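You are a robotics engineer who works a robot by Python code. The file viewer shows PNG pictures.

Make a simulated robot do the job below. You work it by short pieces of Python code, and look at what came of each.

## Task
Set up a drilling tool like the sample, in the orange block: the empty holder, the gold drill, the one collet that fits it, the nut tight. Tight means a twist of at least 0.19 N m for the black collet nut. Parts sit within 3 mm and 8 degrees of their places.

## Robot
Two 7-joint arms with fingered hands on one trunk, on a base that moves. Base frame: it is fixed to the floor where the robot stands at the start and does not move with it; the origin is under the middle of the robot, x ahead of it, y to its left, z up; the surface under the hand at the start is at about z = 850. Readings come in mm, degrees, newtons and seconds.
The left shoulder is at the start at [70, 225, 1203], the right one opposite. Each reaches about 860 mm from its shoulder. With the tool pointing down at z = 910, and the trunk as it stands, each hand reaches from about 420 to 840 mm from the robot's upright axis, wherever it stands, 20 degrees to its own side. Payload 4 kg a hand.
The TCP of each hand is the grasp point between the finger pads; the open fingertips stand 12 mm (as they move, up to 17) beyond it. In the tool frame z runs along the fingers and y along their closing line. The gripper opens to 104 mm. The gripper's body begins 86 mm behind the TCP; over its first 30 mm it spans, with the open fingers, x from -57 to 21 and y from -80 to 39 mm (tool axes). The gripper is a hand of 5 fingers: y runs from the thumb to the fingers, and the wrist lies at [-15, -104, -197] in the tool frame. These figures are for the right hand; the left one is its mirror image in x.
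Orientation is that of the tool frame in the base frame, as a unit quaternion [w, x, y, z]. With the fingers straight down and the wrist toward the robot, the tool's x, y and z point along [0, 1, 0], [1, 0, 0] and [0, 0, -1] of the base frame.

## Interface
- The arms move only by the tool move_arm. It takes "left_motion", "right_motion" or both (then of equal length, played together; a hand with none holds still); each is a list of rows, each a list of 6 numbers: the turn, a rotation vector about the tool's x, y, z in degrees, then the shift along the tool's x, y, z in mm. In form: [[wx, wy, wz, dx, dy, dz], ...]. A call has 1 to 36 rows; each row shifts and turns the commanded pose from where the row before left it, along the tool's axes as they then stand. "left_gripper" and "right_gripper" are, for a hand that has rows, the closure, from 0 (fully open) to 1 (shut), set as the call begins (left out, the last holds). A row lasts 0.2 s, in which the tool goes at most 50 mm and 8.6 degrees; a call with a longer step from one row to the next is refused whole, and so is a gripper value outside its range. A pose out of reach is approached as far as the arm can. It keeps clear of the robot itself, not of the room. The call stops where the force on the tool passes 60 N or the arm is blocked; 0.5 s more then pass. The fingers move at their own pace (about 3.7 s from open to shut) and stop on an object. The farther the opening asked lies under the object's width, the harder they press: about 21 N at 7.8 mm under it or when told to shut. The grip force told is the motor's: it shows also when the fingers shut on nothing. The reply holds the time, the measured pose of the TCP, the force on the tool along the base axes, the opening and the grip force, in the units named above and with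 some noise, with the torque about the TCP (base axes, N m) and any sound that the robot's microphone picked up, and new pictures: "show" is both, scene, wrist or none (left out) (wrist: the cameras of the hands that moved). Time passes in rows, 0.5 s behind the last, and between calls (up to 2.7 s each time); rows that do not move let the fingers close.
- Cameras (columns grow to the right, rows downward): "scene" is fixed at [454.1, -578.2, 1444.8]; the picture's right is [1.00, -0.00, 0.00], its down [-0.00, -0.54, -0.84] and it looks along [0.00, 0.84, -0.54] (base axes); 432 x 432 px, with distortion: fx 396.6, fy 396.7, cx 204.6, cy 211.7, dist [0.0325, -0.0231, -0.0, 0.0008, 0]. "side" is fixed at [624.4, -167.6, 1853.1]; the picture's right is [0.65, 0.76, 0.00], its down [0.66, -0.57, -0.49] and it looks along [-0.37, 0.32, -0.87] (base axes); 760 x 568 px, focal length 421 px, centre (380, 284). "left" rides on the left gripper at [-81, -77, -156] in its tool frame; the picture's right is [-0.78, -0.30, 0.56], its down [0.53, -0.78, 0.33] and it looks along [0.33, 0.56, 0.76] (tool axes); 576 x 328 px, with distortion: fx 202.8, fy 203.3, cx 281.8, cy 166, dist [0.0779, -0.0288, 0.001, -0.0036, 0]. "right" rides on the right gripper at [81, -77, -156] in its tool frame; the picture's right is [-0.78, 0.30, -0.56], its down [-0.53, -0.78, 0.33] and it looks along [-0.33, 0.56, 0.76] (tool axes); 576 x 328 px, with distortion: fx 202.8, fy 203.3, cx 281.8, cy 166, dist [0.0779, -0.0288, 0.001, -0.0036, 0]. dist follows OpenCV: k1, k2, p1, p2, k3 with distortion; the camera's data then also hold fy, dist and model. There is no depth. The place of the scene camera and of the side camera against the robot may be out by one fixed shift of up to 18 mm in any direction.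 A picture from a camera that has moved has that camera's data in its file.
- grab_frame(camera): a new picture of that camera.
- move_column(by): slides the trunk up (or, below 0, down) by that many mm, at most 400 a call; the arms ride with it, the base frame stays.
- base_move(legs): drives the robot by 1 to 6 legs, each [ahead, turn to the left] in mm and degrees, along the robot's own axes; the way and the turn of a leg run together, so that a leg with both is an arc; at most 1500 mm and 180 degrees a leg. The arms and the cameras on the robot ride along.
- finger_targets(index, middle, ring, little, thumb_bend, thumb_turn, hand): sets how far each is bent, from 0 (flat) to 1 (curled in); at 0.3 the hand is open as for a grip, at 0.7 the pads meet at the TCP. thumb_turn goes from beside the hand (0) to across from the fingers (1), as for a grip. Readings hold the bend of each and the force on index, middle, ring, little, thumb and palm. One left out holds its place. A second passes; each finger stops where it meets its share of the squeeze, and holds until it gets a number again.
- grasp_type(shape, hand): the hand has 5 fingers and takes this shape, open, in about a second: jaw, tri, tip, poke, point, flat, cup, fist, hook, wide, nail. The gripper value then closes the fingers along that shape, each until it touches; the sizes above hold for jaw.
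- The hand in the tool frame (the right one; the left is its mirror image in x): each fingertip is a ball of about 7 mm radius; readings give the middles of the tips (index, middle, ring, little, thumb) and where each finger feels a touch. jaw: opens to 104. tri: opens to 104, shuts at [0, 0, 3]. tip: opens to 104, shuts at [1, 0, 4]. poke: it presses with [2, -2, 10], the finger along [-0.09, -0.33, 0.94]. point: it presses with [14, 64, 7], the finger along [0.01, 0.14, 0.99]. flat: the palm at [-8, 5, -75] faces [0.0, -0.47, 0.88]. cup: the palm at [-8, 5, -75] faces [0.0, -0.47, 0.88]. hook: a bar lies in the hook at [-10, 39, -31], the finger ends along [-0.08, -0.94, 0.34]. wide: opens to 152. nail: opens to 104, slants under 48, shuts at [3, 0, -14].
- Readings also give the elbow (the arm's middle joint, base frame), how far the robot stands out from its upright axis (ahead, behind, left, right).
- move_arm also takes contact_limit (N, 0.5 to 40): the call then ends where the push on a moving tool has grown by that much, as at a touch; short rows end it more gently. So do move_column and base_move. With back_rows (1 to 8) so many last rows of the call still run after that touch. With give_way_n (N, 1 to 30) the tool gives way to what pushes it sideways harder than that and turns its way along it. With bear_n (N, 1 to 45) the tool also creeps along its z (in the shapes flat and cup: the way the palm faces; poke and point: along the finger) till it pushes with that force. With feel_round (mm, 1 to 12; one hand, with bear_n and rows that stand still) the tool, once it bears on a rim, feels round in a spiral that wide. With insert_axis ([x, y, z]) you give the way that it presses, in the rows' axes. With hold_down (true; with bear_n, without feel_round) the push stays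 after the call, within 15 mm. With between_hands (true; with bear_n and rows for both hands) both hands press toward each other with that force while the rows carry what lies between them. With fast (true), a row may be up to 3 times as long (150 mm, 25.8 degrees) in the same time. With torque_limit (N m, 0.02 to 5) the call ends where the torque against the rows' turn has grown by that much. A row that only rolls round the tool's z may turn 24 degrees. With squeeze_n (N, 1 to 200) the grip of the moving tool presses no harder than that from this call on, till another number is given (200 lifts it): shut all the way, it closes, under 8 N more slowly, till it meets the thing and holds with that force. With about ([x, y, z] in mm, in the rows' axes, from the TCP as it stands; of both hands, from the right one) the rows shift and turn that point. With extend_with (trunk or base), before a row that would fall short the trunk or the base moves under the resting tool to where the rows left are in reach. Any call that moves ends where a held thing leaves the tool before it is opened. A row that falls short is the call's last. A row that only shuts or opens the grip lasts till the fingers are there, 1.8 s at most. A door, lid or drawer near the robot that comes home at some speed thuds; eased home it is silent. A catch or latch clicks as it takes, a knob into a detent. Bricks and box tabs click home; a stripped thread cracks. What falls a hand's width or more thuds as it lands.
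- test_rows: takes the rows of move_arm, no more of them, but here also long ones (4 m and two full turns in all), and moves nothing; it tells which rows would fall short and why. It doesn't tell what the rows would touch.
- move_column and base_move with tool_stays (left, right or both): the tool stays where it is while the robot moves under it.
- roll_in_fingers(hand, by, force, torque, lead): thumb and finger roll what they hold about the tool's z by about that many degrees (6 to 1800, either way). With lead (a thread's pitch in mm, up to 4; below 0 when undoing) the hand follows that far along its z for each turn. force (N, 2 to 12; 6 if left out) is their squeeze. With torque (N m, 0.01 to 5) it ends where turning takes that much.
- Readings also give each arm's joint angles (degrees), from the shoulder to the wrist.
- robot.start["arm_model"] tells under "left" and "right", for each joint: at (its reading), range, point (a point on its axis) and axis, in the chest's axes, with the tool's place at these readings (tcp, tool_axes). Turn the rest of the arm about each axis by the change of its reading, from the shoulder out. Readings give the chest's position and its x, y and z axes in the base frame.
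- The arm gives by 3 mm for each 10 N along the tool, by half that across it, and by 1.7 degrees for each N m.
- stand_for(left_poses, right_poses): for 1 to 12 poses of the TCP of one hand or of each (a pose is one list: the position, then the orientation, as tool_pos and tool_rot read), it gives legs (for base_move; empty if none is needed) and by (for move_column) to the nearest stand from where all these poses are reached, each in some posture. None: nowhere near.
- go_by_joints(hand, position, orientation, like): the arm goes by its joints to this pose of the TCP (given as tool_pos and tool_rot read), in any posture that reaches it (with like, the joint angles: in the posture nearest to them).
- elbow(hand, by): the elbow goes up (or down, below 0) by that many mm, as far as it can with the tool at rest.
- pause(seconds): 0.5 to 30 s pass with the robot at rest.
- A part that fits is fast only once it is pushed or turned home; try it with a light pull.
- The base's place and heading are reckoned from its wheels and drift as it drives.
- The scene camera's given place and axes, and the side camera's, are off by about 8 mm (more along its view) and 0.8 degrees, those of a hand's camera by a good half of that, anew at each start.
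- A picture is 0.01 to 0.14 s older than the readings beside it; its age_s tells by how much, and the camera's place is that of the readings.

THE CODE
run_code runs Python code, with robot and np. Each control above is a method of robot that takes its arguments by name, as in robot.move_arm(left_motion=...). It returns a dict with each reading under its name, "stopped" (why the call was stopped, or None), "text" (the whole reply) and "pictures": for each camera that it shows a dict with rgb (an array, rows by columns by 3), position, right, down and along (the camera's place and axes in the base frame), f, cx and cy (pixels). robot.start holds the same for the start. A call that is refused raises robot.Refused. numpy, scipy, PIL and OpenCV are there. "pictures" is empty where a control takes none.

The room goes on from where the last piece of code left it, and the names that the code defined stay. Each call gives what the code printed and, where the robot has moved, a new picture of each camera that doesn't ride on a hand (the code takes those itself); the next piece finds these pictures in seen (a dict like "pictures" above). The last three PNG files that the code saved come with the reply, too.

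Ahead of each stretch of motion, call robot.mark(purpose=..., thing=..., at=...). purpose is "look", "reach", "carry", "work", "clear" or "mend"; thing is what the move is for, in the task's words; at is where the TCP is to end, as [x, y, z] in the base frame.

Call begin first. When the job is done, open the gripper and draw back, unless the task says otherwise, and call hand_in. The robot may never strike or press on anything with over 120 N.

Request:
begin()

```text
The code runs in /workdir/runs/start0.
t: 0.0
left_tool_pos: [399.0, 461.4, 1186.8]
left_tool_rot: [0.0, 0.707, 0.707, 0.0]
left_ft_force: [-0.5, 0.8, 0.0]
left_torque: [0.01, 0.01, -0.01]
left_grip_width: 103.6
left_gripper_force: 0.0
left_shape: jaw
left_bend: [0.3, 0.3, 0.3, 0.3, 0.3, 0.97]
left_finger forces: [0.1, 0.1, 0.1, 0.0, 0.0, 0.0]
left_fingertips: [[-5.3, 58.0, 3.3], [11.4, 59.6, 4.2], [27.9, 60.2, -0.3], [43.0, 57.2, -18.7], [-0.1, -58.3, 1.6]]
left_joint angles: [-5.1, 82.2, 48.1, 114.0, 87.0, -97.6, 18.2]
left_elbow: [81.0, 553.8, 1170.1]
right_tool_pos: [533.2, -22.3, 1117.8]
right_tool_rot: [0.0, 0.707, 0.707, 0.0]
right_ft_force: [-0.3, 0.3, -0.8]
right_torque: [0.01, -0.01, -0.03]
right_grip_width: 103.5
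right_gripper_force: 0.1
right_shape: jaw
right_bend: [0.3, 0.3, 0.3, 0.3, 0.3, 0.97]
right_finger forces: [0.0, 0.1, 0.0, 0.0, 0.1, 0.0]
right_fingertips: [[5.8, 57.7, 3.4], [-11.1, 59.5, 3.6], [-27.2, 59.0, -0.4], [-43.0, 57.0, -19.6], [0.6, -59.1, 1.8]]
right_joint angles: [84.7, 18.9, -63.5, 105.6, -127.2, 107.5, -108.8]
right_elbow: [387.9, -313.8, 1180.7]
trunk travel left (down, up): [-698.0, 242.0]
robot x, y, heading: [0.7, -3.1, 0.1]
stands out: [608.0, 270.0, 619.0, 384.0]
chest position: [0.9, 0.9, 1202.1]
chest axes: [[1.0, 0.0, -0.0002], [0.0, 1.0, -0.0002], [0.0002, 0.0002, 1.0]]
at 0 s; pictures: scene, side
```

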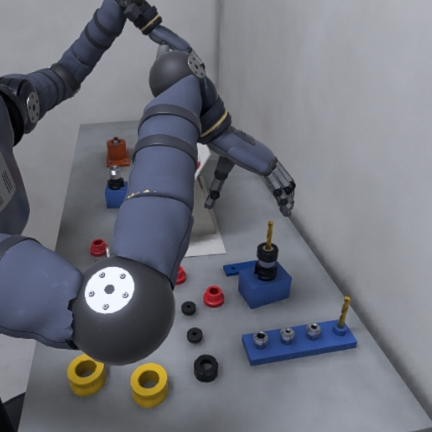

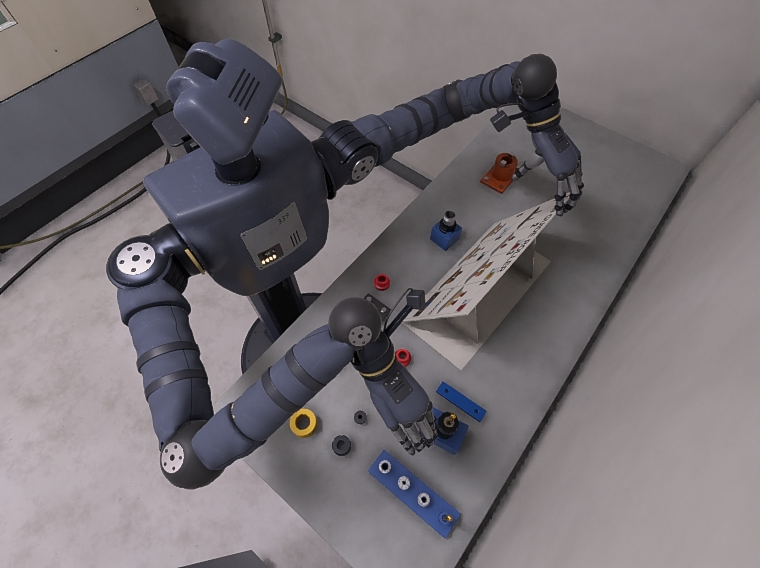

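```python
from PIL import Image
import cv2, json
print(robot.start.keys())
print(robot.start['arm_model'])
P={}
for c in ['scene','side','left','right']:
    r=robot.grab_frame(camera=c)
    print(r.keys() if c=='scene' else '')
    P[c]=r['pictures'][c]
    print(c,{k:v for k,v in P[c].items() if k!='rgb'})
def save(p,name,s=2,box=None):
    im=Image.fromarray(p['rgb'] if isinstance(p,dict) else p)
    if box: im=im.crop(box)
    im=im.resize((int(im.width*s),int(im.height*s)),Image.BICUBIC); im.save(name)
save(P['left'],'l.png');save(P['right'],'r.png');save(P['side'],'side.png',3,(260,120,660,568))
```

```text
dict_keys(['stopped', 'text', 't', 'left_tool_pos', 'left_tool_rot', 'left_ft_force', 'left_torque', 'left_grip_width', 'left_gripper_force', 'left_shape', 'left_bend', 'left_finger forces', 'left_fingertips', 'left_joint angles', 'left_elbow', 'right_tool_pos', 'right_tool_rot', 'right_ft_force', 'right_torque', 'right_grip_width', 'right_gripper_force', 'right_shape', 'right_bend', 'right_finger forces', 'right_fingertips', 'right_joint angles', 'right_elbow', 'trunk travel left (down, up)', 'robot x, y, heading', 'stands out', 'chest position', 'chest axes', 'pictures', 'arm_model'])
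{'left': {'at': [-5.11, 82.2, 48.12, 113.96, 87.01, -97.59, 18.21], 'range': [[-66.0, 170.0], [-23.0, 147.0], [-147.0, 147.0], [2.0, 144.0], [-164.0, 164.0], [-115.0, 115.0], [-172.0, 172.0]], 'point': [[69.8, 154.8, 0.1], [69.8, 224.8, 0.1], [68.6, 322.9, -13.3], [80.4, 553.8, -30.9], [152.9, 541.9, 38.8], [294.6, 476.6, 180.4], [327.7, 476.6, 136.5]], 'axis': [[0.0, -1.0, -0.0002], [0.996, 0.0, -0.0889], [0.0121, -0.9908, 0.135], [0.6828, -0.0905, -0.725], [-0.6725, 0.31, -0.6721], [-0.2495, -0.9498, -0.1885], [-0.6019, -0.0004, 0.7986]], 'slides': [False, False, False, False, False, False, False], 'tcp': [399.1, 461.7, -16.8], 'tool_axes': [[0.0, 1.0, 0.0004], [1.0, 0.0, 0.0001], [0.0001, 0.0004, -1.0]]}, 'right': {'at': [84.74, 18.94, -63.55, 105.57, -127.18, 107.45, -108.82], 'range': [[-66.0, 170.0], [-23.0, 147.0], [-147.0, 147.0], [2.0, 144.0], [-164.0, 164.0], [-115.0, 115.0], [-172.0, 172.0]], 'point': [[69.8, -155.2, 0.0], [69.8, -225.2, 0.0], [163.1, -257.4, -8.5], [387.2, -315.4, -20.2], [413.6, -227.5, 22.5], [427.3, -37.2, 112.1], [460.4, -37.2, 68.2]], 'axis': [[0.0, -1.0, -0.0002], [-0.0915, 0.0002, -0.9958], [0.9419, -0.3246, -0.0866], [-0.0621, -0.4215, 0.9047], [0.0651, 0.9028, 0.4251], [-0.7561, 0.3227, -0.5694], [0.6017, 0.0004, -0.7987]], 'slides': [False, False, False, False, False, False, False], 'tcp': [531.8, -22.1, -85.1], 'tool_axes': [[-0.0002, 1.0, 0.0004], [1.0, 0.0002, -0.0001], [-0.0001, 0.0004, -1.0]]}}
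dict_keys(['stopped', 'text', 'taken', 'pictures'])
scene {'position': array([ 454.1, -578.2, 1444.8]), 'right': array([ 1.    , -0.0042,  0.    ]), 'down': array([-0.0022, -0.5394, -0.842 ]), 'along': array([ 0.0035,  0.842 , -0.5394]), 'f': 396.6, 'cx': 204.6, 'cy': 211.7, 'fy': 396.7, 'dist': array([ 0.0325, -0.0231, -0.    ,  0.0008,  0.    ]), 'model': 'radial', 'age_s': 0.135}

side {'position': array([ 624.4, -167.6, 1853.1]), 'right': array([0.6528, 0.7575, 0.    ]), 'down': array([ 0.6614, -0.57  , -0.4874]), 'along': array([-0.3692,  0.3182, -0.8732]), 'f': 420.9, 'cx': 380.0, 'cy': 284.0, 'age_s': 0.138}

left {'position': array([ 322.1,  382.3, 1342. ]), 'right': array([-0.2963, -0.7752, -0.558 ]), 'down': array([-0.776 ,  0.536 , -0.3324]), 'along': array([ 0.5568,  0.3345, -0.7603]), 'f': 202.8, 'cx': 281.8, 'cy': 166.0, 'fy': 203.3, 'dist': array([ 0.0779, -0.0288,  0.001 , -0.0036,  0.    ]), 'model': 'radial', 'age_s': 0.121}

right {'position': array([ 455.3,   59.9, 1273.9]), 'right': array([ 0.2978, -0.7756,  0.5566]), 'down': array([-0.7759, -0.5363, -0.3321]), 'along': array([ 0.5561, -0.333 , -0.7615]), 'f': 202.8, 'cx': 281.8, 'cy': 166.0, 'fy': 203.3, 'dist': array([ 0.0779, -0.0288,  0.001 , -0.0036,  0.    ]), 'model': 'radial', 'age_s': 0.107}
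at 0 s; pictures: l.png, r.png, side.png
```

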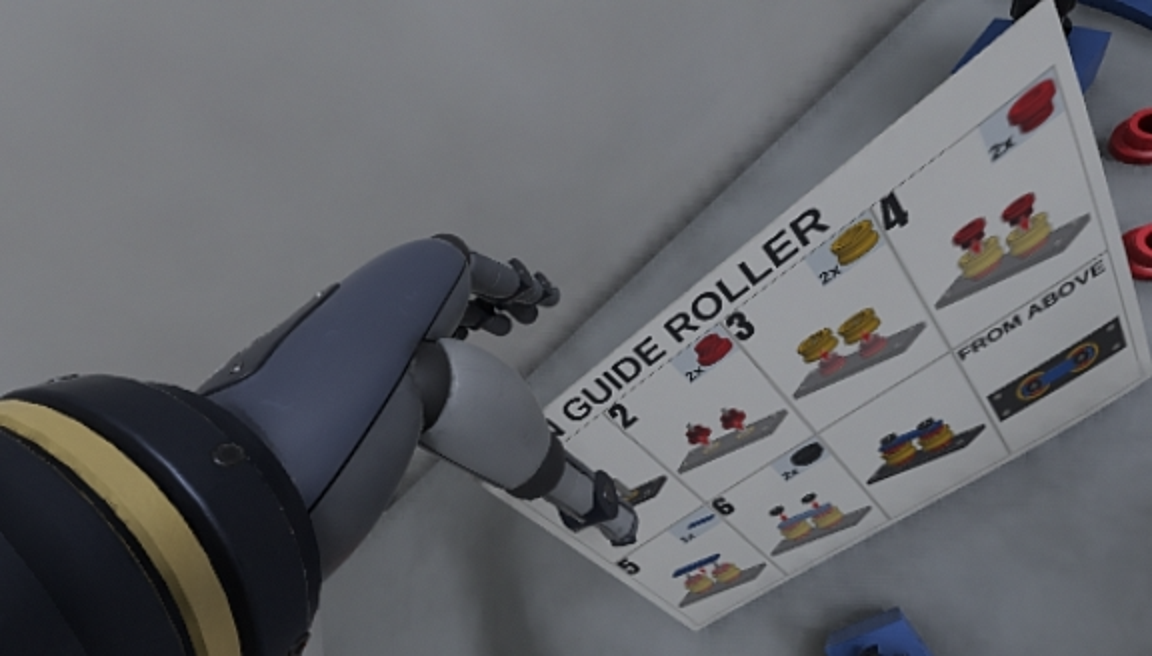

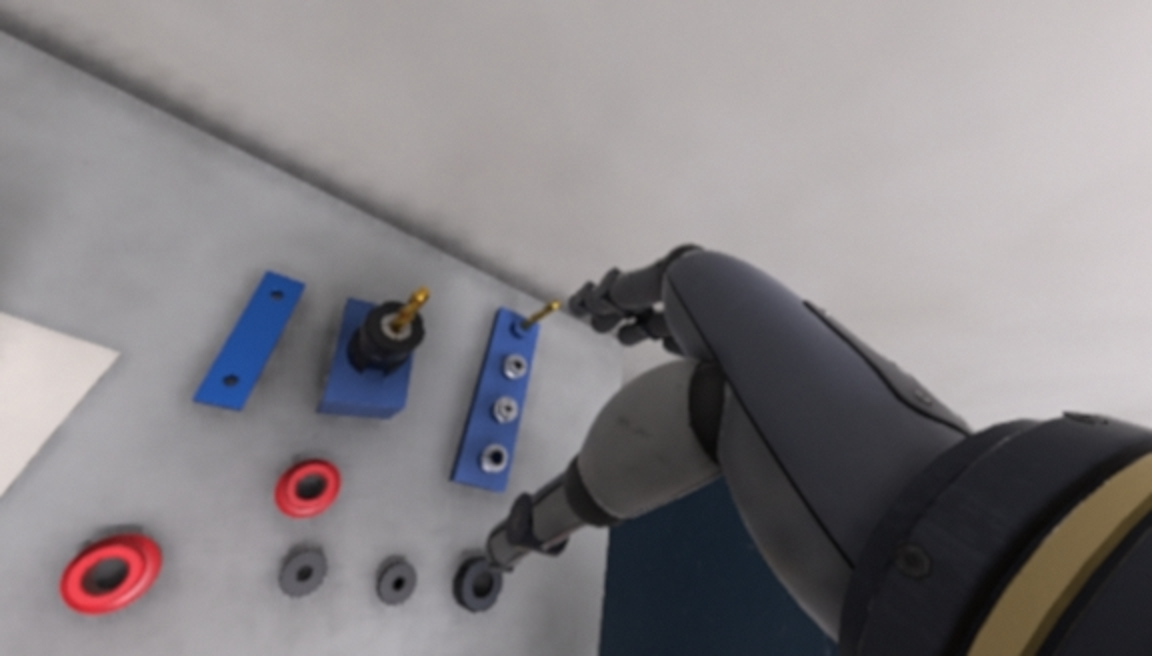

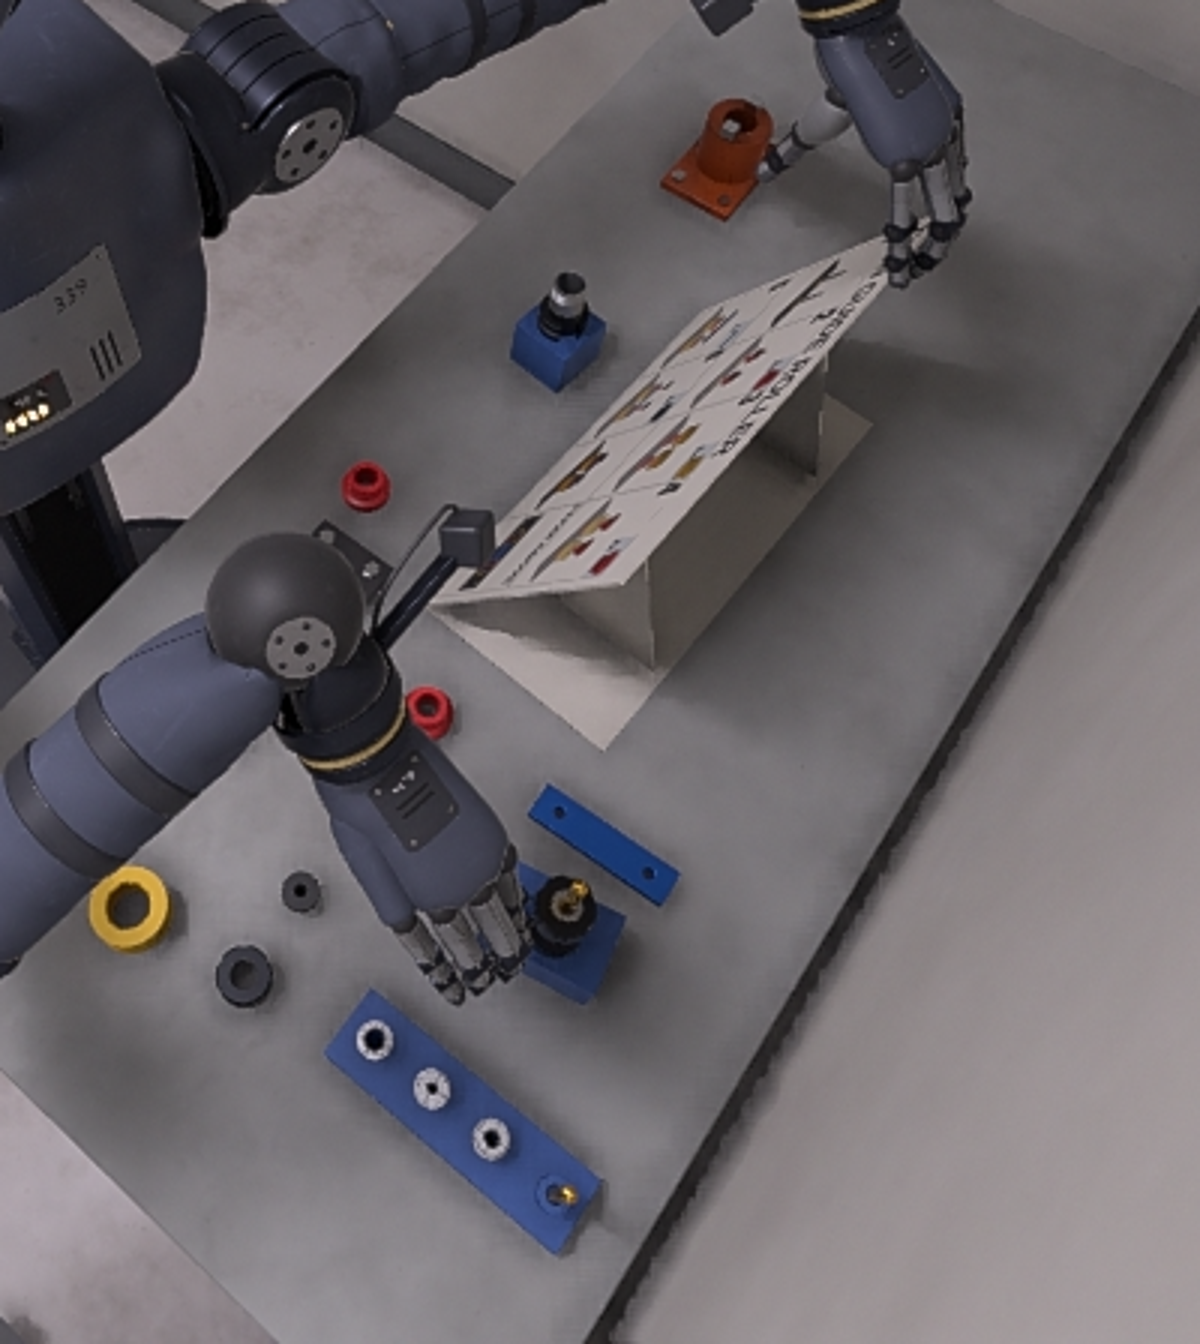

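```python
def avg(c,n=8):
    ps=[robot.grab_frame(camera=c)['pictures'][c] for i in range(n)]
    p=dict(ps[-1]); p['rgb']=np.clip(np.mean([q['rgb'].astype(float) for q in ps],0)+.5,0,255).astype(np.uint8)
    for k in ['position','right','down','along']: p[k]=np.mean([q[k] for q in ps],0)
    return p
for c in ['scene','side','right']: P[c]=avg(c,10)
def zoom(p,box,s=8,gamma=0.8,grid=10):
    im=Image.fromarray((255*(p['rgb']/255.)**gamma).astype(np.uint8)).crop(box)
    im=im.resize((im.width*s,im.height*s),Image.LANCZOS)
    a=np.array(im)
    if grid:
        for x in range((box[0]//grid+1)*grid,box[2],grid):
            X=int((x-box[0]+.5)*s); cv2.line(a,(X,0),(X,8),(0,255,0),1); cv2.putText(a,str(x),(X-12,20),0,0.4,(0,255,0),1)
        for y in range((box[1]//grid+1)*grid,box[3],grid):
            Y=int((y-box[1]+.5)*s); cv2.line(a,(0,Y),(8,Y),(0,255,0),1); cv2.putText(a,str(y),(10,Y+4),0,0.4,(0,255,0),1)
    return a
def hs(*a):
    h=max(x.shape[0] for x in a)
    return np.hstack([np.pad(x,((0,h-x.shape[0]),(0,4),(0,0))) for x in a])
def sv(a,n): Image.fromarray(a).save(n)
sv(hs(zoom(P['side'],(470,140,530,200),10),zoom(P['side'],(420,200,480,260),10)),'a.png')
sv(hs(zoom(P['scene'],(90,125,150,215),9),zoom(P['scene'],(230,210,300,315),8)),'b.png')
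sv(hs(zoom(P['side'],(365,440,470,545),7),zoom(P['scene'],(235,285,365,375),6)),'c.png')
```

```text
at 0 s; pictures: a.png, b.png, c.png
```

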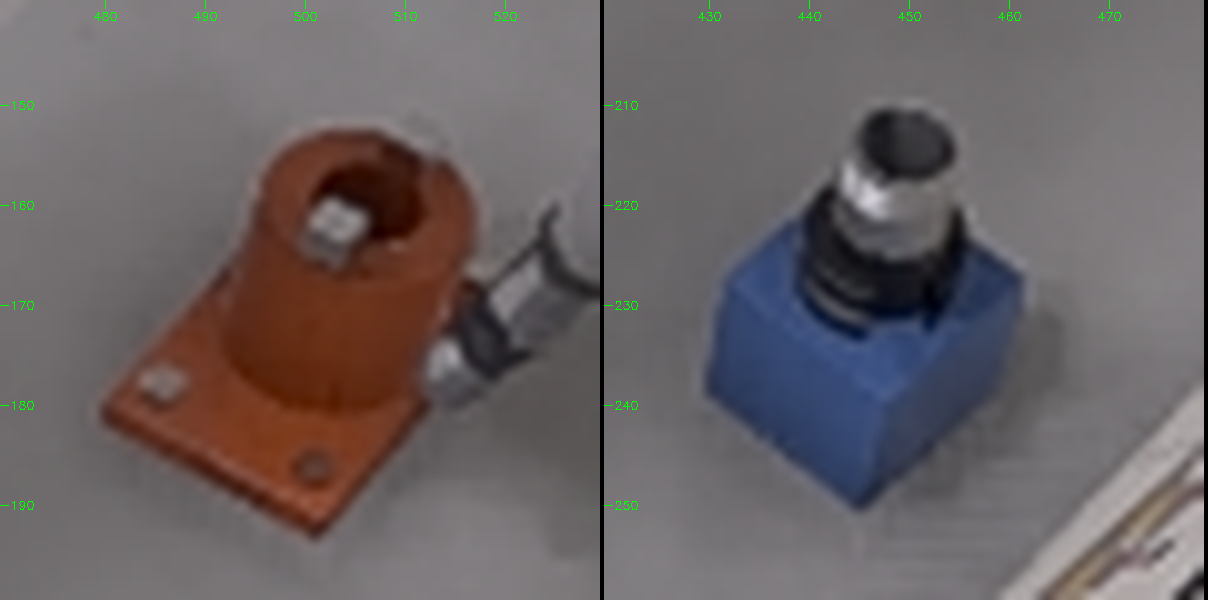

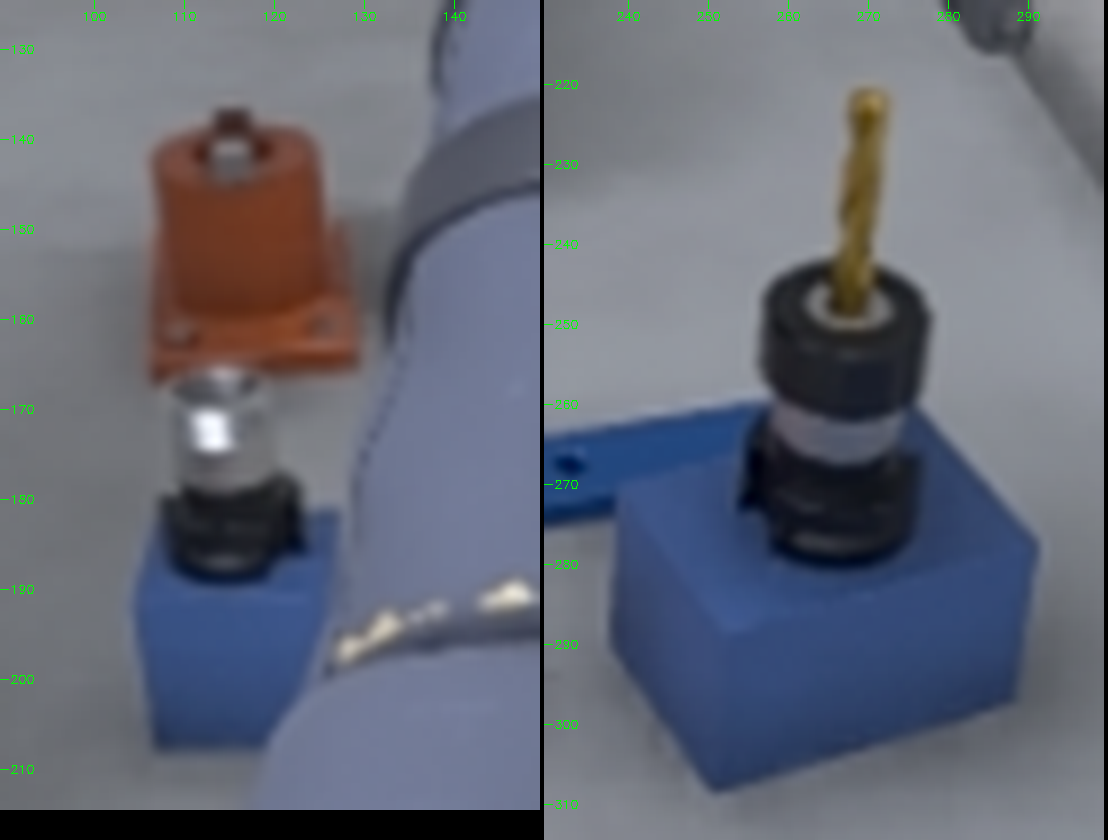

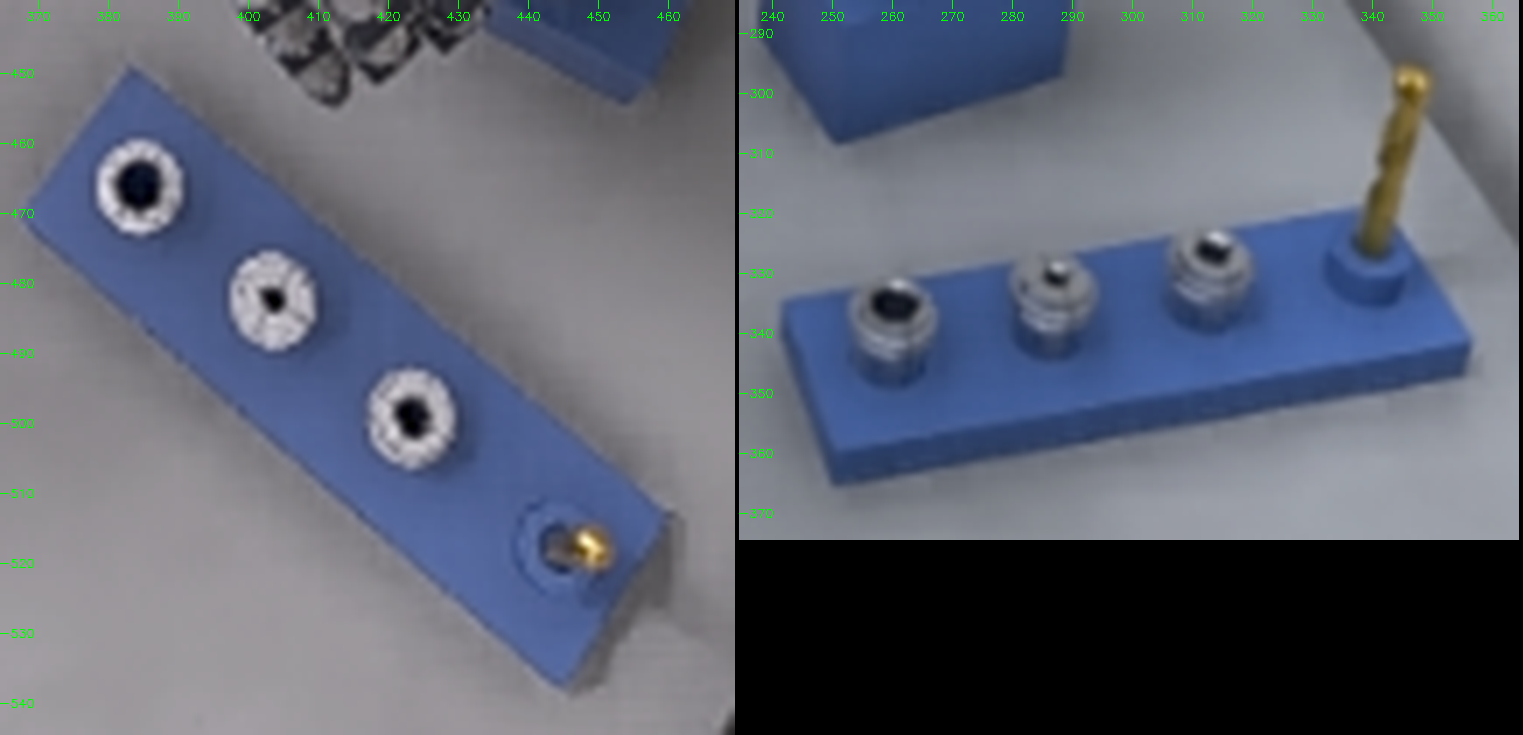

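```python
from scipy.spatial.transform import Rotation as Rot
from scipy.optimize import least_squares
np.set_printoptions(precision=2,suppress=True,linewidth=150)
def KD(p): return np.array([[p['f'],0,p['cx']],[0,p.get('fy',p['f']),p['cy']],[0,0,1.]]),np.array(p.get('dist',np.zeros(5)),float)
def Rc(p): return np.array([p['right'],p['down'],p['along']]).T
def ray(p,uv):
    K,D=KD(p); x=cv2.undistortPointsIter(np.array([[uv]],float),K,D,None,None,(3,50,1e-9))[0,0]
    d=Rc(p)@np.array([x[0],x[1],1]); return np.array(p['position'],float),d/np.linalg.norm(d)
def proj(p,X):
    K,D=KD(p); X=np.atleast_2d(X).astype(float); Y=(X-p['position'])@Rc(p)
    return cv2.projectPoints(Y,np.zeros(3),np.zeros(3),K,D)[0][:,0].squeeze()
def onz(p,uv,z):
    o,d=ray(p,uv); return o+d*(z-o[2])/d[2]
def tri(*obs):
    A=np.zeros((3,3));b=np.zeros(3);L=[]
    for p,uv in obs:
        o,d=ray(p,uv);M=np.eye(3)-np.outer(d,d);A+=M;b+=M@o;L.append((M,o))
    X=np.linalg.solve(A,b); return X,np.array([np.linalg.norm(M@(X-o)) for M,o in L])
sc,sd,rc=P['scene'],P['side'],P['right']
pts={'block top':((115.5,141.3),(506.3,159.8),None),
'key near':((115,141),(503.2,161.5),None),
'holder top':((114,167.5),(449.7,214),None),
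'col big':((260.3,335),(384.5,466),(247,228.5)),
'col small':((287.3,330.3),(403.5,482.3),(252.5,204.5)),
'col mid':((313.4,326),(423.3,499),(257.5,183)),
'drill tip':((346.5,297),(449,517.7),(277.5,152.5)),
'sample tip':((270,221.5),(452.5,416.5),(211,147)),
'nut':((206,364),(341.5,445),(240,292)),
'rack c1':((242,334.5),(383.3,449),(225.5,239.5)),
'rack c2':((250.5,359.5),(368,470.5),(252,245.5)),
'rack c3':((356.5,341.5),(445,538),None),
}
for k,(a,b,c) in pts.items():
    print(k,*tri((sc,a),(sd,b)), '|', *(tri((sc,a),(sd,b),(rc,c)) if c else []))
sv(zoom(P['right'],(150,130,300,320),6),'a.png')
sv(hs(zoom(P['side'],(320,400,380,470),8),zoom(P['scene'],(170,290,240,400),8)),'b.png')
```

```text
block top [132.73 786.51 877.64] [1.01 1.01] |
key near [136.68 762.9  888.58] [0.95 0.95] |
holder top [195.73 456.29 934.7 ] [1.43 1.43] |
col big [555.81 -95.49 872.24] [0.4 0.4] | [559.84 -94.38 873.69] [4.13 4.44 8.36]
col small [605.92 -86.04 873.57] [0.32 0.32] | [609.55 -84.54 874.94] [3.89 4.18 7.83]
col mid [655.76 -76.01 873.42] [0.11 0.11] | [659.11 -74.7  875.92] [4.3  3.82 7.85]
drill tip [707.96 -66.49 936.87] [0.64 0.64] | [710.79 -65.84 942.03] [5.87 3.06 8.59]
sample tip [ 583.51   51.82 1018.12] [1.46 1.46] | [ 587.41   52.05 1023.51] [7.12 3.03 9.74]
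nut [ 458.01 -138.41  849.16] [0.29 0.29] | [ 461.16 -138.59  850.59] [2.98 3.15 6.  ]
rack c1 [525.9  -72.56 846.58] [0.64 0.64] | [529.88 -71.28 847.09] [3.62 4.67 8.13]
rack c2 [ 536.86 -126.9   845.65] [0.1 0.1] | [ 540.79 -127.5   849.91] [4.72 3.67 7.99]
rack c3 [736.58 -88.65 846.24] [0.65 0.65] |
at 0 s; pictures: a.png, b.png
```

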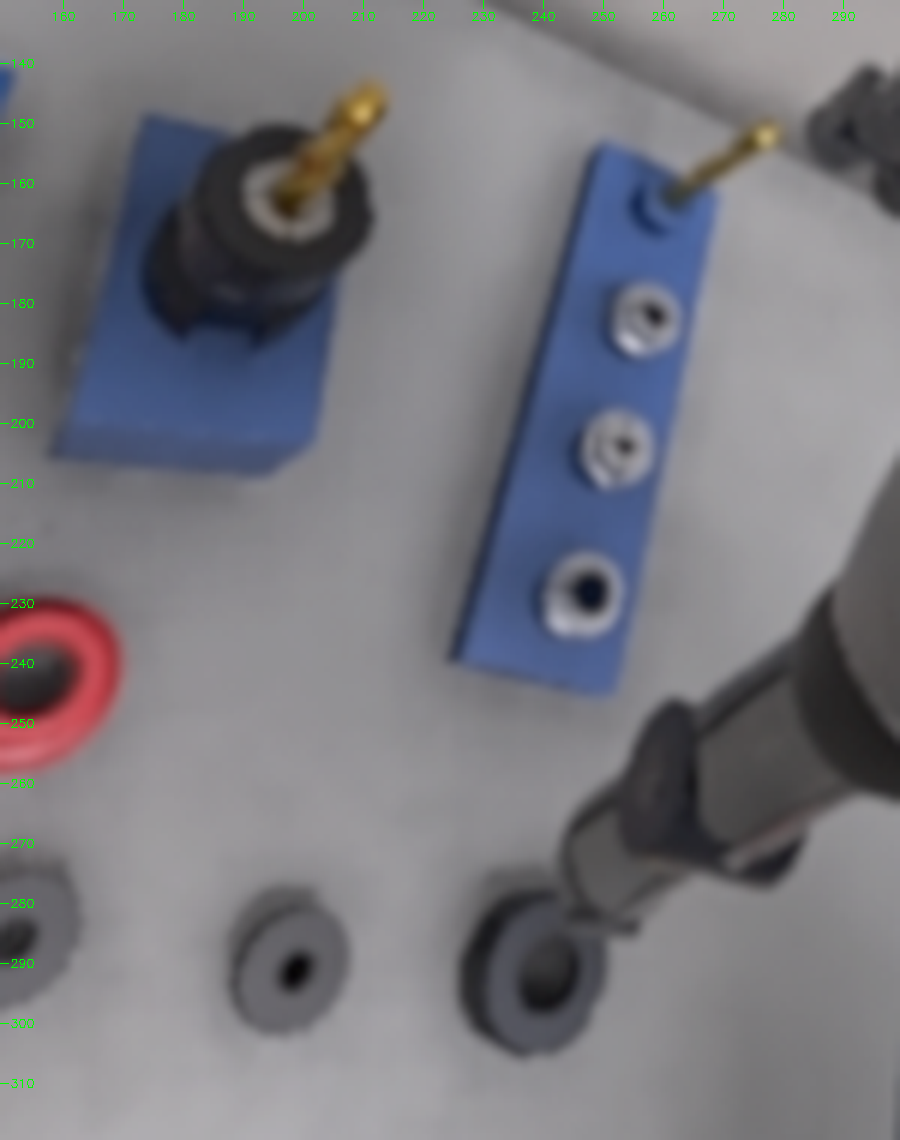

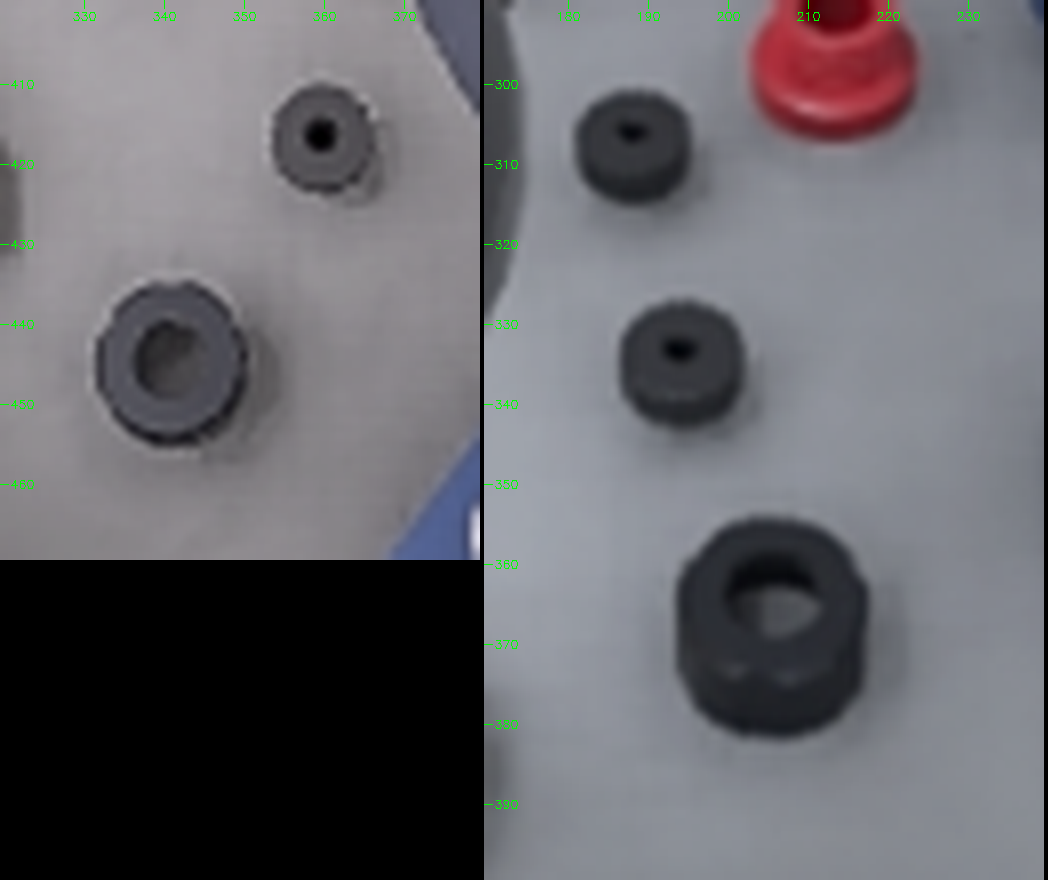

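```python
S=robot.start
def qR(q): return Rot.from_quat([q[1],q[2],q[3],q[0]]).as_matrix()
def Rq(R):
    q=Rot.from_matrix(R).as_quat(); return [q[3],q[0],q[1],q[2]]
def marks(p,X,box,s,gamma=.8,col=(255,0,0),grid=10,r=3):
    a=zoom(p,box,s,gamma,grid)
    for uv in np.atleast_2d(proj(p,X)):
        if np.abs(uv).max()<1e4: cv2.circle(a,(int((uv[0]-box[0]+.5)*s),int((uv[1]-box[1]+.5)*s)),r,col,-1)
    return a
tipsW={}
for h in ['left','right']:
    R=qR(S[h+'_tool_rot']);t=np.array(S[h+'_tool_pos'])
    w=[15 if h=='left' else -15,-104,-197]
    tipsW[h]=np.vstack([np.array(S[h+'_fingertips']+[w])@R.T+t,S[h+'_elbow']])
    print(h,proj(sd,tipsW[h]),proj(sc,tipsW[h]))
allp=np.vstack(list(tipsW.values()))
sv(hs(marks(sd,allp,(320,290,450,465),5),marks(sd,allp,(480,45,600,220),5)),'a.png')
sv(hs(marks(sc,allp,(140,40,305,225),5)),'b.png')
sv(zoom(sd,(395,190,565,380),6),'c.png')
```

```text
left [[560.91 214.33]
 [566.51 210.81]
 [572.64 205.37]
 [579.71 194.64]
 [518.01 179.46]
 [535.94  80.38]
 [458.61 104.54]] [[204.07  78.78]
 [204.67  77.46]
 [204.87  74.05]
 [203.71  65.32]
 [158.46  77.59]
 [133.66 -13.04]
 [ 67.65  74.41]]
right [[435.24 434.2 ]
 [428.71 442.03]
 [421.68 448.16]
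 [414.65 452.27]
 [387.   383.75]
 [359.28 326.55]
 [202.28 454.68]] [[286.58 196.4 ]
 [289.56 201.85]
 [291.44 205.  ]
 [293.6  199.65]
 [215.45 197.35]
 [184.06  73.62]
 [131.3  298.77]]
at 0 s; pictures: a.png, b.png, c.png
```

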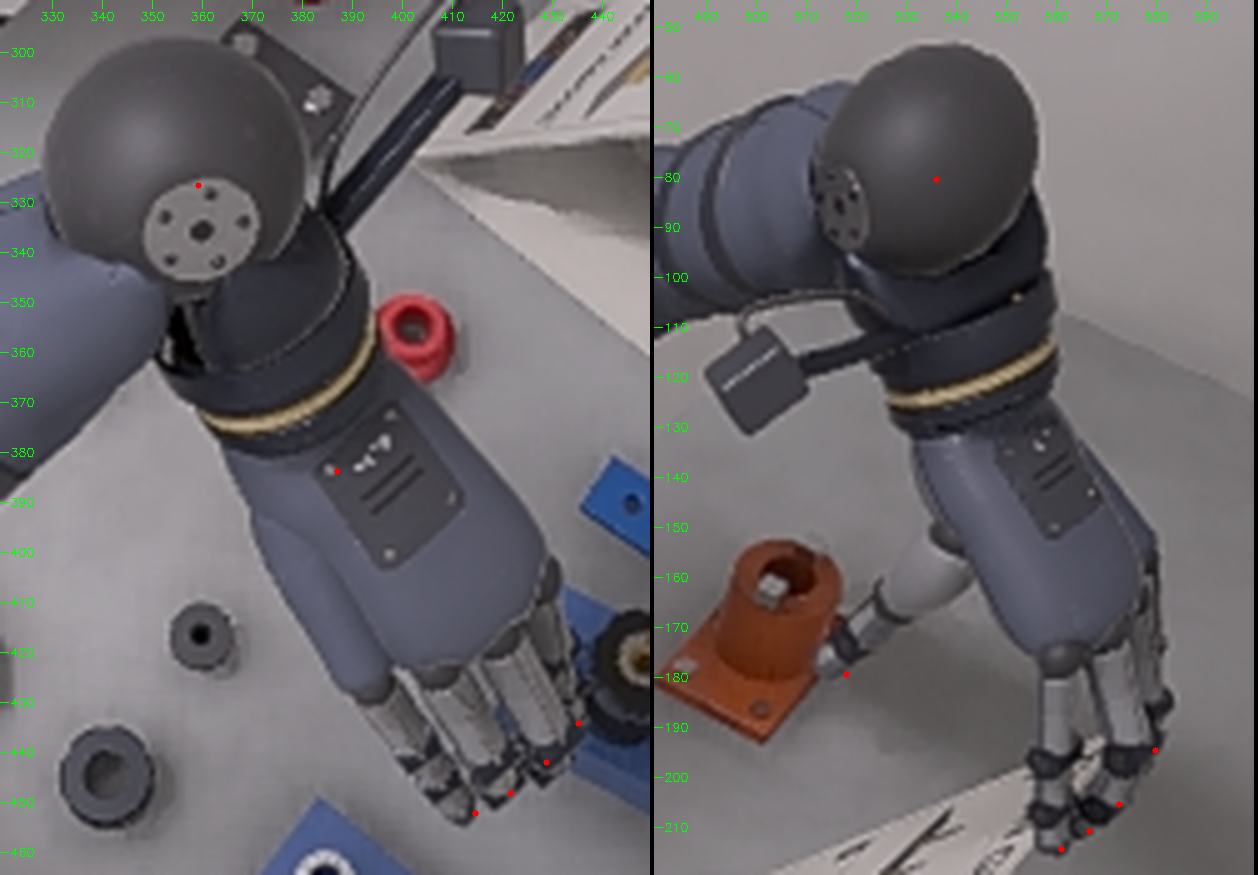

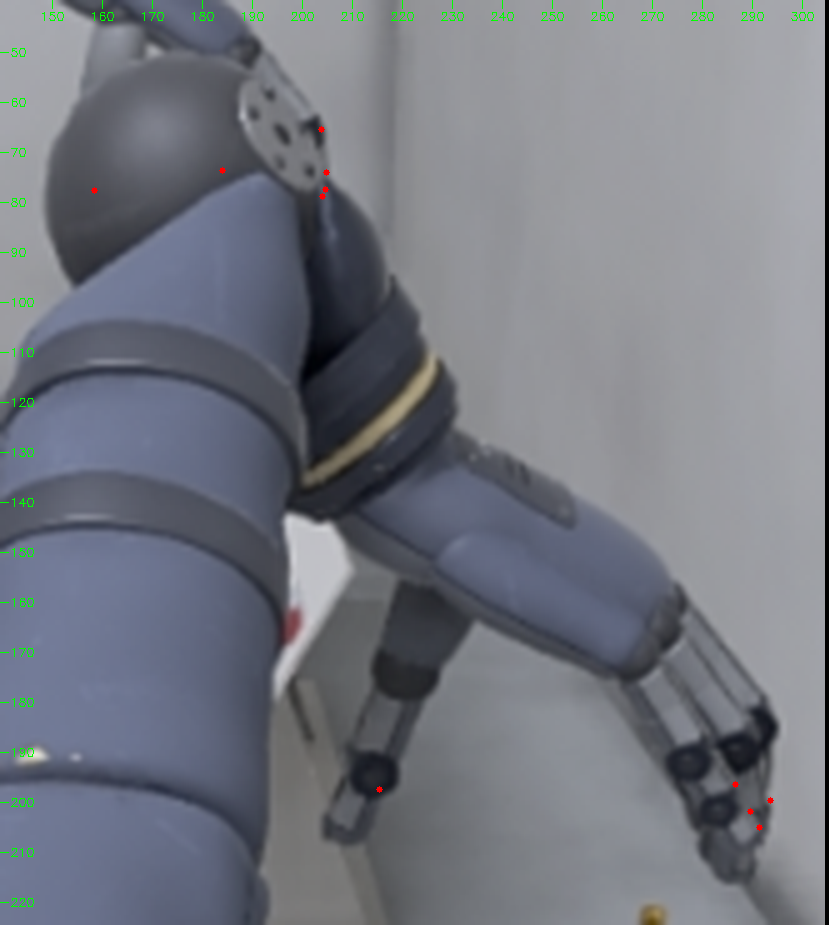

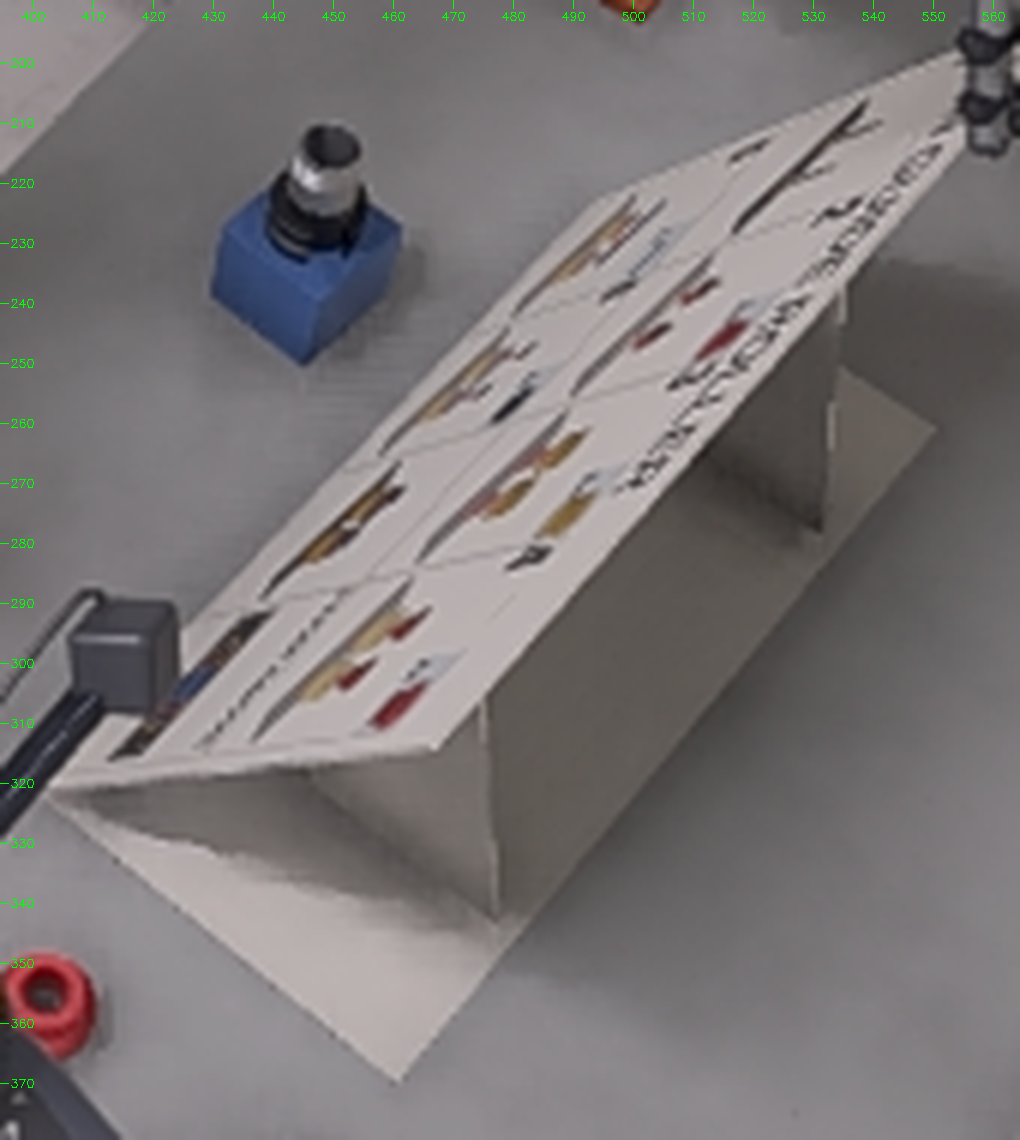

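```python
P['left']=avg('left',10); lc=P['left']
cams={'sc':sc,'sd':sd,'rc':rc,'lc':lc}
h2=lambda x,y:(x/2-.25,y/2-.25)
OBS={
'block top':{'sc':(115.5,141.3),'sd':(506.3,159.8)},
'key near':{'sc':(115,141),'sd':(503.2,161.5)},
'key far':{'sc':(115.2,136),'sd':(511.5,153.2)},
'bolt1':{'sc':(109.5,161),'sd':(485.7,177.6)},
'bolt2':{'sc':(125.3,160),'sd':(500.9,186)},
'holder top':{'sc':(114,167.5),'sd':(449.7,214)},
'hb bot1':{'sc':(106.5,207.6),'sd':(429.4,238.5)},
'hb top1':{'sc':(104.4,190.3),'sd':(431.3,227.6)},
'hb top3':{'sc':(127,181.5),'sd':(461.6,227.6)},
'col big':{'sc':(260.5,335),'sd':(384.5,466),'rc':(247.7,228.1)},
'col small':{'sc':(287.4,329.8),'sd':(403.5,482.3),'rc':(253.4,203.8)},
'col mid':{'sc':(313.5,325.5),'sd':(423.3,499),'rc':(258.3,182)},
'drill tip':{'sc':(346.5,297),'sd':(449,517.7),'rc':(277.3,152)},
'sample tip':{'sc':(270,221.8),'sd':(452.5,416.5),'rc':(210.5,147.5)},
'nut':{'sc':(205.5,364),'sd':(340.8,444.2),'rc':(240.8,292)},
'gn':{'sc':(193.7,333),'sd':(359.5,416.3),'rc':(198.7,291.3)},
'rack c1':{'sc':(241.7,334.5),'sd':(383.3,449),'rc':(226.5,240)},
'rack c2':{'sc':(250.5,359.5),'sd':(368,470.7),'rc':(251.5,245.8)},
'rack c3':{'sc':(356.5,341.5),'sd':(445,538),'rc':(269.5,162)},
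'card base':{'sc':(225.5,252.5),'sd':(461,369.5),'rc':h2(120,353)},
'd4':{'sd':(483,282.3),'lc':h2(893,212)},
'd3':{'sd':(509.5,252.5),'lc':h2(740,327)},
'd2':{'sd':(534.3,224.5),'lc':h2(622,416)},
'd6':{'sd':(497.8,238),'lc':h2(723,507)},
'd5':{'sd':(519.3,214.5),'lc':h2(628,567)},
'card bl':{'sd':(493.5,223.5),'lc':h2(697,629)},
'card tr':{'sd':(467.3,314.3),'lc':h2(1053,-4)},
}
KNOWN=[(tipsW['right'][5],'sd',(354.6,322.6)),(tipsW['left'][5],'sd',(533,76.8)),(tipsW['right'][5],'sc',(176.8,80.8)),
(tipsW['right'][4],'sc',(209,204)),(tipsW['left'][4],'sd',(515,177)),(tipsW['left'][0],'sd',(558.8,211.8)),(tipsW['right'][3],'sd',(411,450.5))]
def adj(p,x):
    q=dict(p);R=Rot.from_rotvec(np.radians(x[3:])).as_matrix()
    q['position']=p['position']+x[:3]
    for k in ['right','down','along']: q[k]=R@p[k]
    return q
names=list(OBS)
X0=np.array([tri(*[(cams[c],uv) for c,uv in OBS[n].items()])[0] for n in names])
def unp(x):
    sh=np.r_[x[24:27],0,0,0]
    return {c:adj(cams[c],x[6*i:6*i+6]+(sh if i<2 else 0)) for i,c in enumerate(cams)},x[27:].reshape(-1,3)
def res(x):
    C,X=unp(x);r=[]
    for n,Xi in zip(names,X):
        for c,uv in OBS[n].items(): r+=list((proj(C[c],Xi)-uv)/.5)
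    for Xi,c,uv in KNOWN: r+=list((proj(C[c],Xi)-uv)/1.)
    r+=list(x[:27]/np.r_[[5,5,8,.5,.5,.5]*2,[3,3,3,.3,.3,.3]*2,9,9,9]);return np.array(r)
o=least_squares(res,np.r_[np.zeros(27),X0.ravel()],loss='soft_l1')
C,X=unp(o.x);print(o.cost,o.x[:24].reshape(4,6),o.x[24:27])
W=dict(zip(names,X))
for n in names: print(n,W[n],[np.round(proj(C[c],W[n])-uv,1) for c,uv in OBS[n].items()])
for uv in [(230,400),(320,293),(431,181),(505,108),(692,171),(455,568),(351,568),(402,321.5),(550.5,261)]: print(uv,onz(C['sd'],uv,850))
print(onz(C['sd'],(572,191),W['card tr'][2]))
```

```text
11.706622370943917 [[ 1.5   0.1   1.73  0.78 -0.07 -0.5 ]
 [-0.41  0.73 -2.85 -0.01 -0.24 -0.05]
 [-0.1  -4.82  0.25 -0.05  0.08  0.06]
 [-3.38 -0.7   0.65 -0.01  0.16  0.02]] [ 3.57  2.79 -1.27]
block top [163.25 745.06 917.89] [array([-0.1, -0. ]), array([0.1, 0.1])]
key near [166.64 723.17 927.71] [array([-0.1, -0. ]), array([0., 0.])]
key far [160.14 767.66 928.5 ] [array([0.1, 0. ]), array([-0.1, -0.1])]
bolt1 [147.24 686.55 869.3 ] [array([-0.1, -0. ]), array([0. , 0.1])]
bolt2 [199.82 697.81 867.71] [array([-0., -0.]), array([0., 0.])]
holder top [218.67 436.36 963.82] [array([-0.2, -0.1]), array([0.1, 0.2])]
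hb bot1 [190.36 404.7  851.78] [array([0.1, 0. ]), array([-0.1, -0.1])]
hb top1 [193.12 400.56 910.64] [array([0.1, 0. ]), array([-0.1, -0.1])]
hb top3 [244.34 469.51 902.15] [array([0.1, 0. ]), array([-0. , -0.1])]
col big [564.65 -93.45 888.25] [array([-0.1, -0. ]), array([0.2, 0.2]), array([0. , 0.2])]
col small [613.6  -83.91 889.88] [array([-0.3,  0.1]), array([ 0.3, -0. ]), array([ 0.2, -0.1])]
col mid [662.72 -74.23 889.91] [array([-0.2,  0.1]), array([0.3, 0. ]), array([0.2, 0. ])]
drill tip [714.14 -65.23 950.87] [array([-0.,  0.]), array([ 0.2, -0. ]), array([0.1, 0.1])]
sample tip [ 591.71   50.83 1032.12] [array([0.2, 0.2]), array([ 0. , -0.7]), array([ 0.1, -0.1])]
nut [ 466.68 -136.56  867.81] [array([-0.1, -0.1]), array([-0.3,  0.3]), array([-0.2, -0.1])]
gn [446.64 -66.18 863.46] [array([ 0.3, -0. ]), array([0., 0.]), array([-0.1,  0.2])]
rack c1 [534.51 -71.39 864.26] [array([-0.1,  0. ]), array([-0.2, -0.1]), array([ 0. , -0.3])]
rack c2 [ 545.19 -125.22  863.34] [array([0.1, 0. ]), array([-0.5, -0.3]), array([-0. , -0.4])]
rack c3 [741.92 -87.73 863.49] [array([ 0.3, -0.1]), array([-0.2, -0. ]), array([-0.3,  0.1])]
card base [520.78 193.01 850.69] [array([ 0.1, -0.2]), array([0.2, 0.3]), array([-0.1,  0.2])]
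d4 [ 446.03  280.92 1083.47] [array([0.7, 0. ]), array([0.2, 0.1])]
d3 [ 432.53  379.89 1082.69] [array([ 0.4, -0. ]), array([0.2, 0.1])]
d2 [ 419.03  476.45 1085.19] [array([-0.5,  0.1]), array([-0.3, -0. ])]
d6 [356.15 467.91 973.56] [array([0.1, 0. ]), array([0.1, 0. ])]
d5 [343.71 563.95 977.12] [array([-0.1,  0. ]), array([-0., -0.])]
card bl [284.13 566.05 877.28] [array([-0., -0.]), array([-0., -0.])]
card tr [ 480.71  184.54 1118.1 ] [array([-0.4, -0.1]), array([-0.1, -0.1])]
(230, 400) [ 216.37 -271.67  850.  ]
(320, 293) [126.46  59.54 850.  ]
(431, 181) [ 35.2  562.35 850.  ]
(505, 108) [-39.44 998.97 850.  ]
(692, 171) [ 548.53 1224.55  850.  ]
(455, 568) [ 792.65 -107.45  850.  ]
(351, 568) [ 658.35 -262.92  850.  ]
(402, 321.5) [331.52 170.1  850.  ]
(550.5, 261) [466.37 609.48 850.  ]
[ 423.93  588.81 1118.1 ]
at 0 s; pictures: none, as the robot has not moved
```

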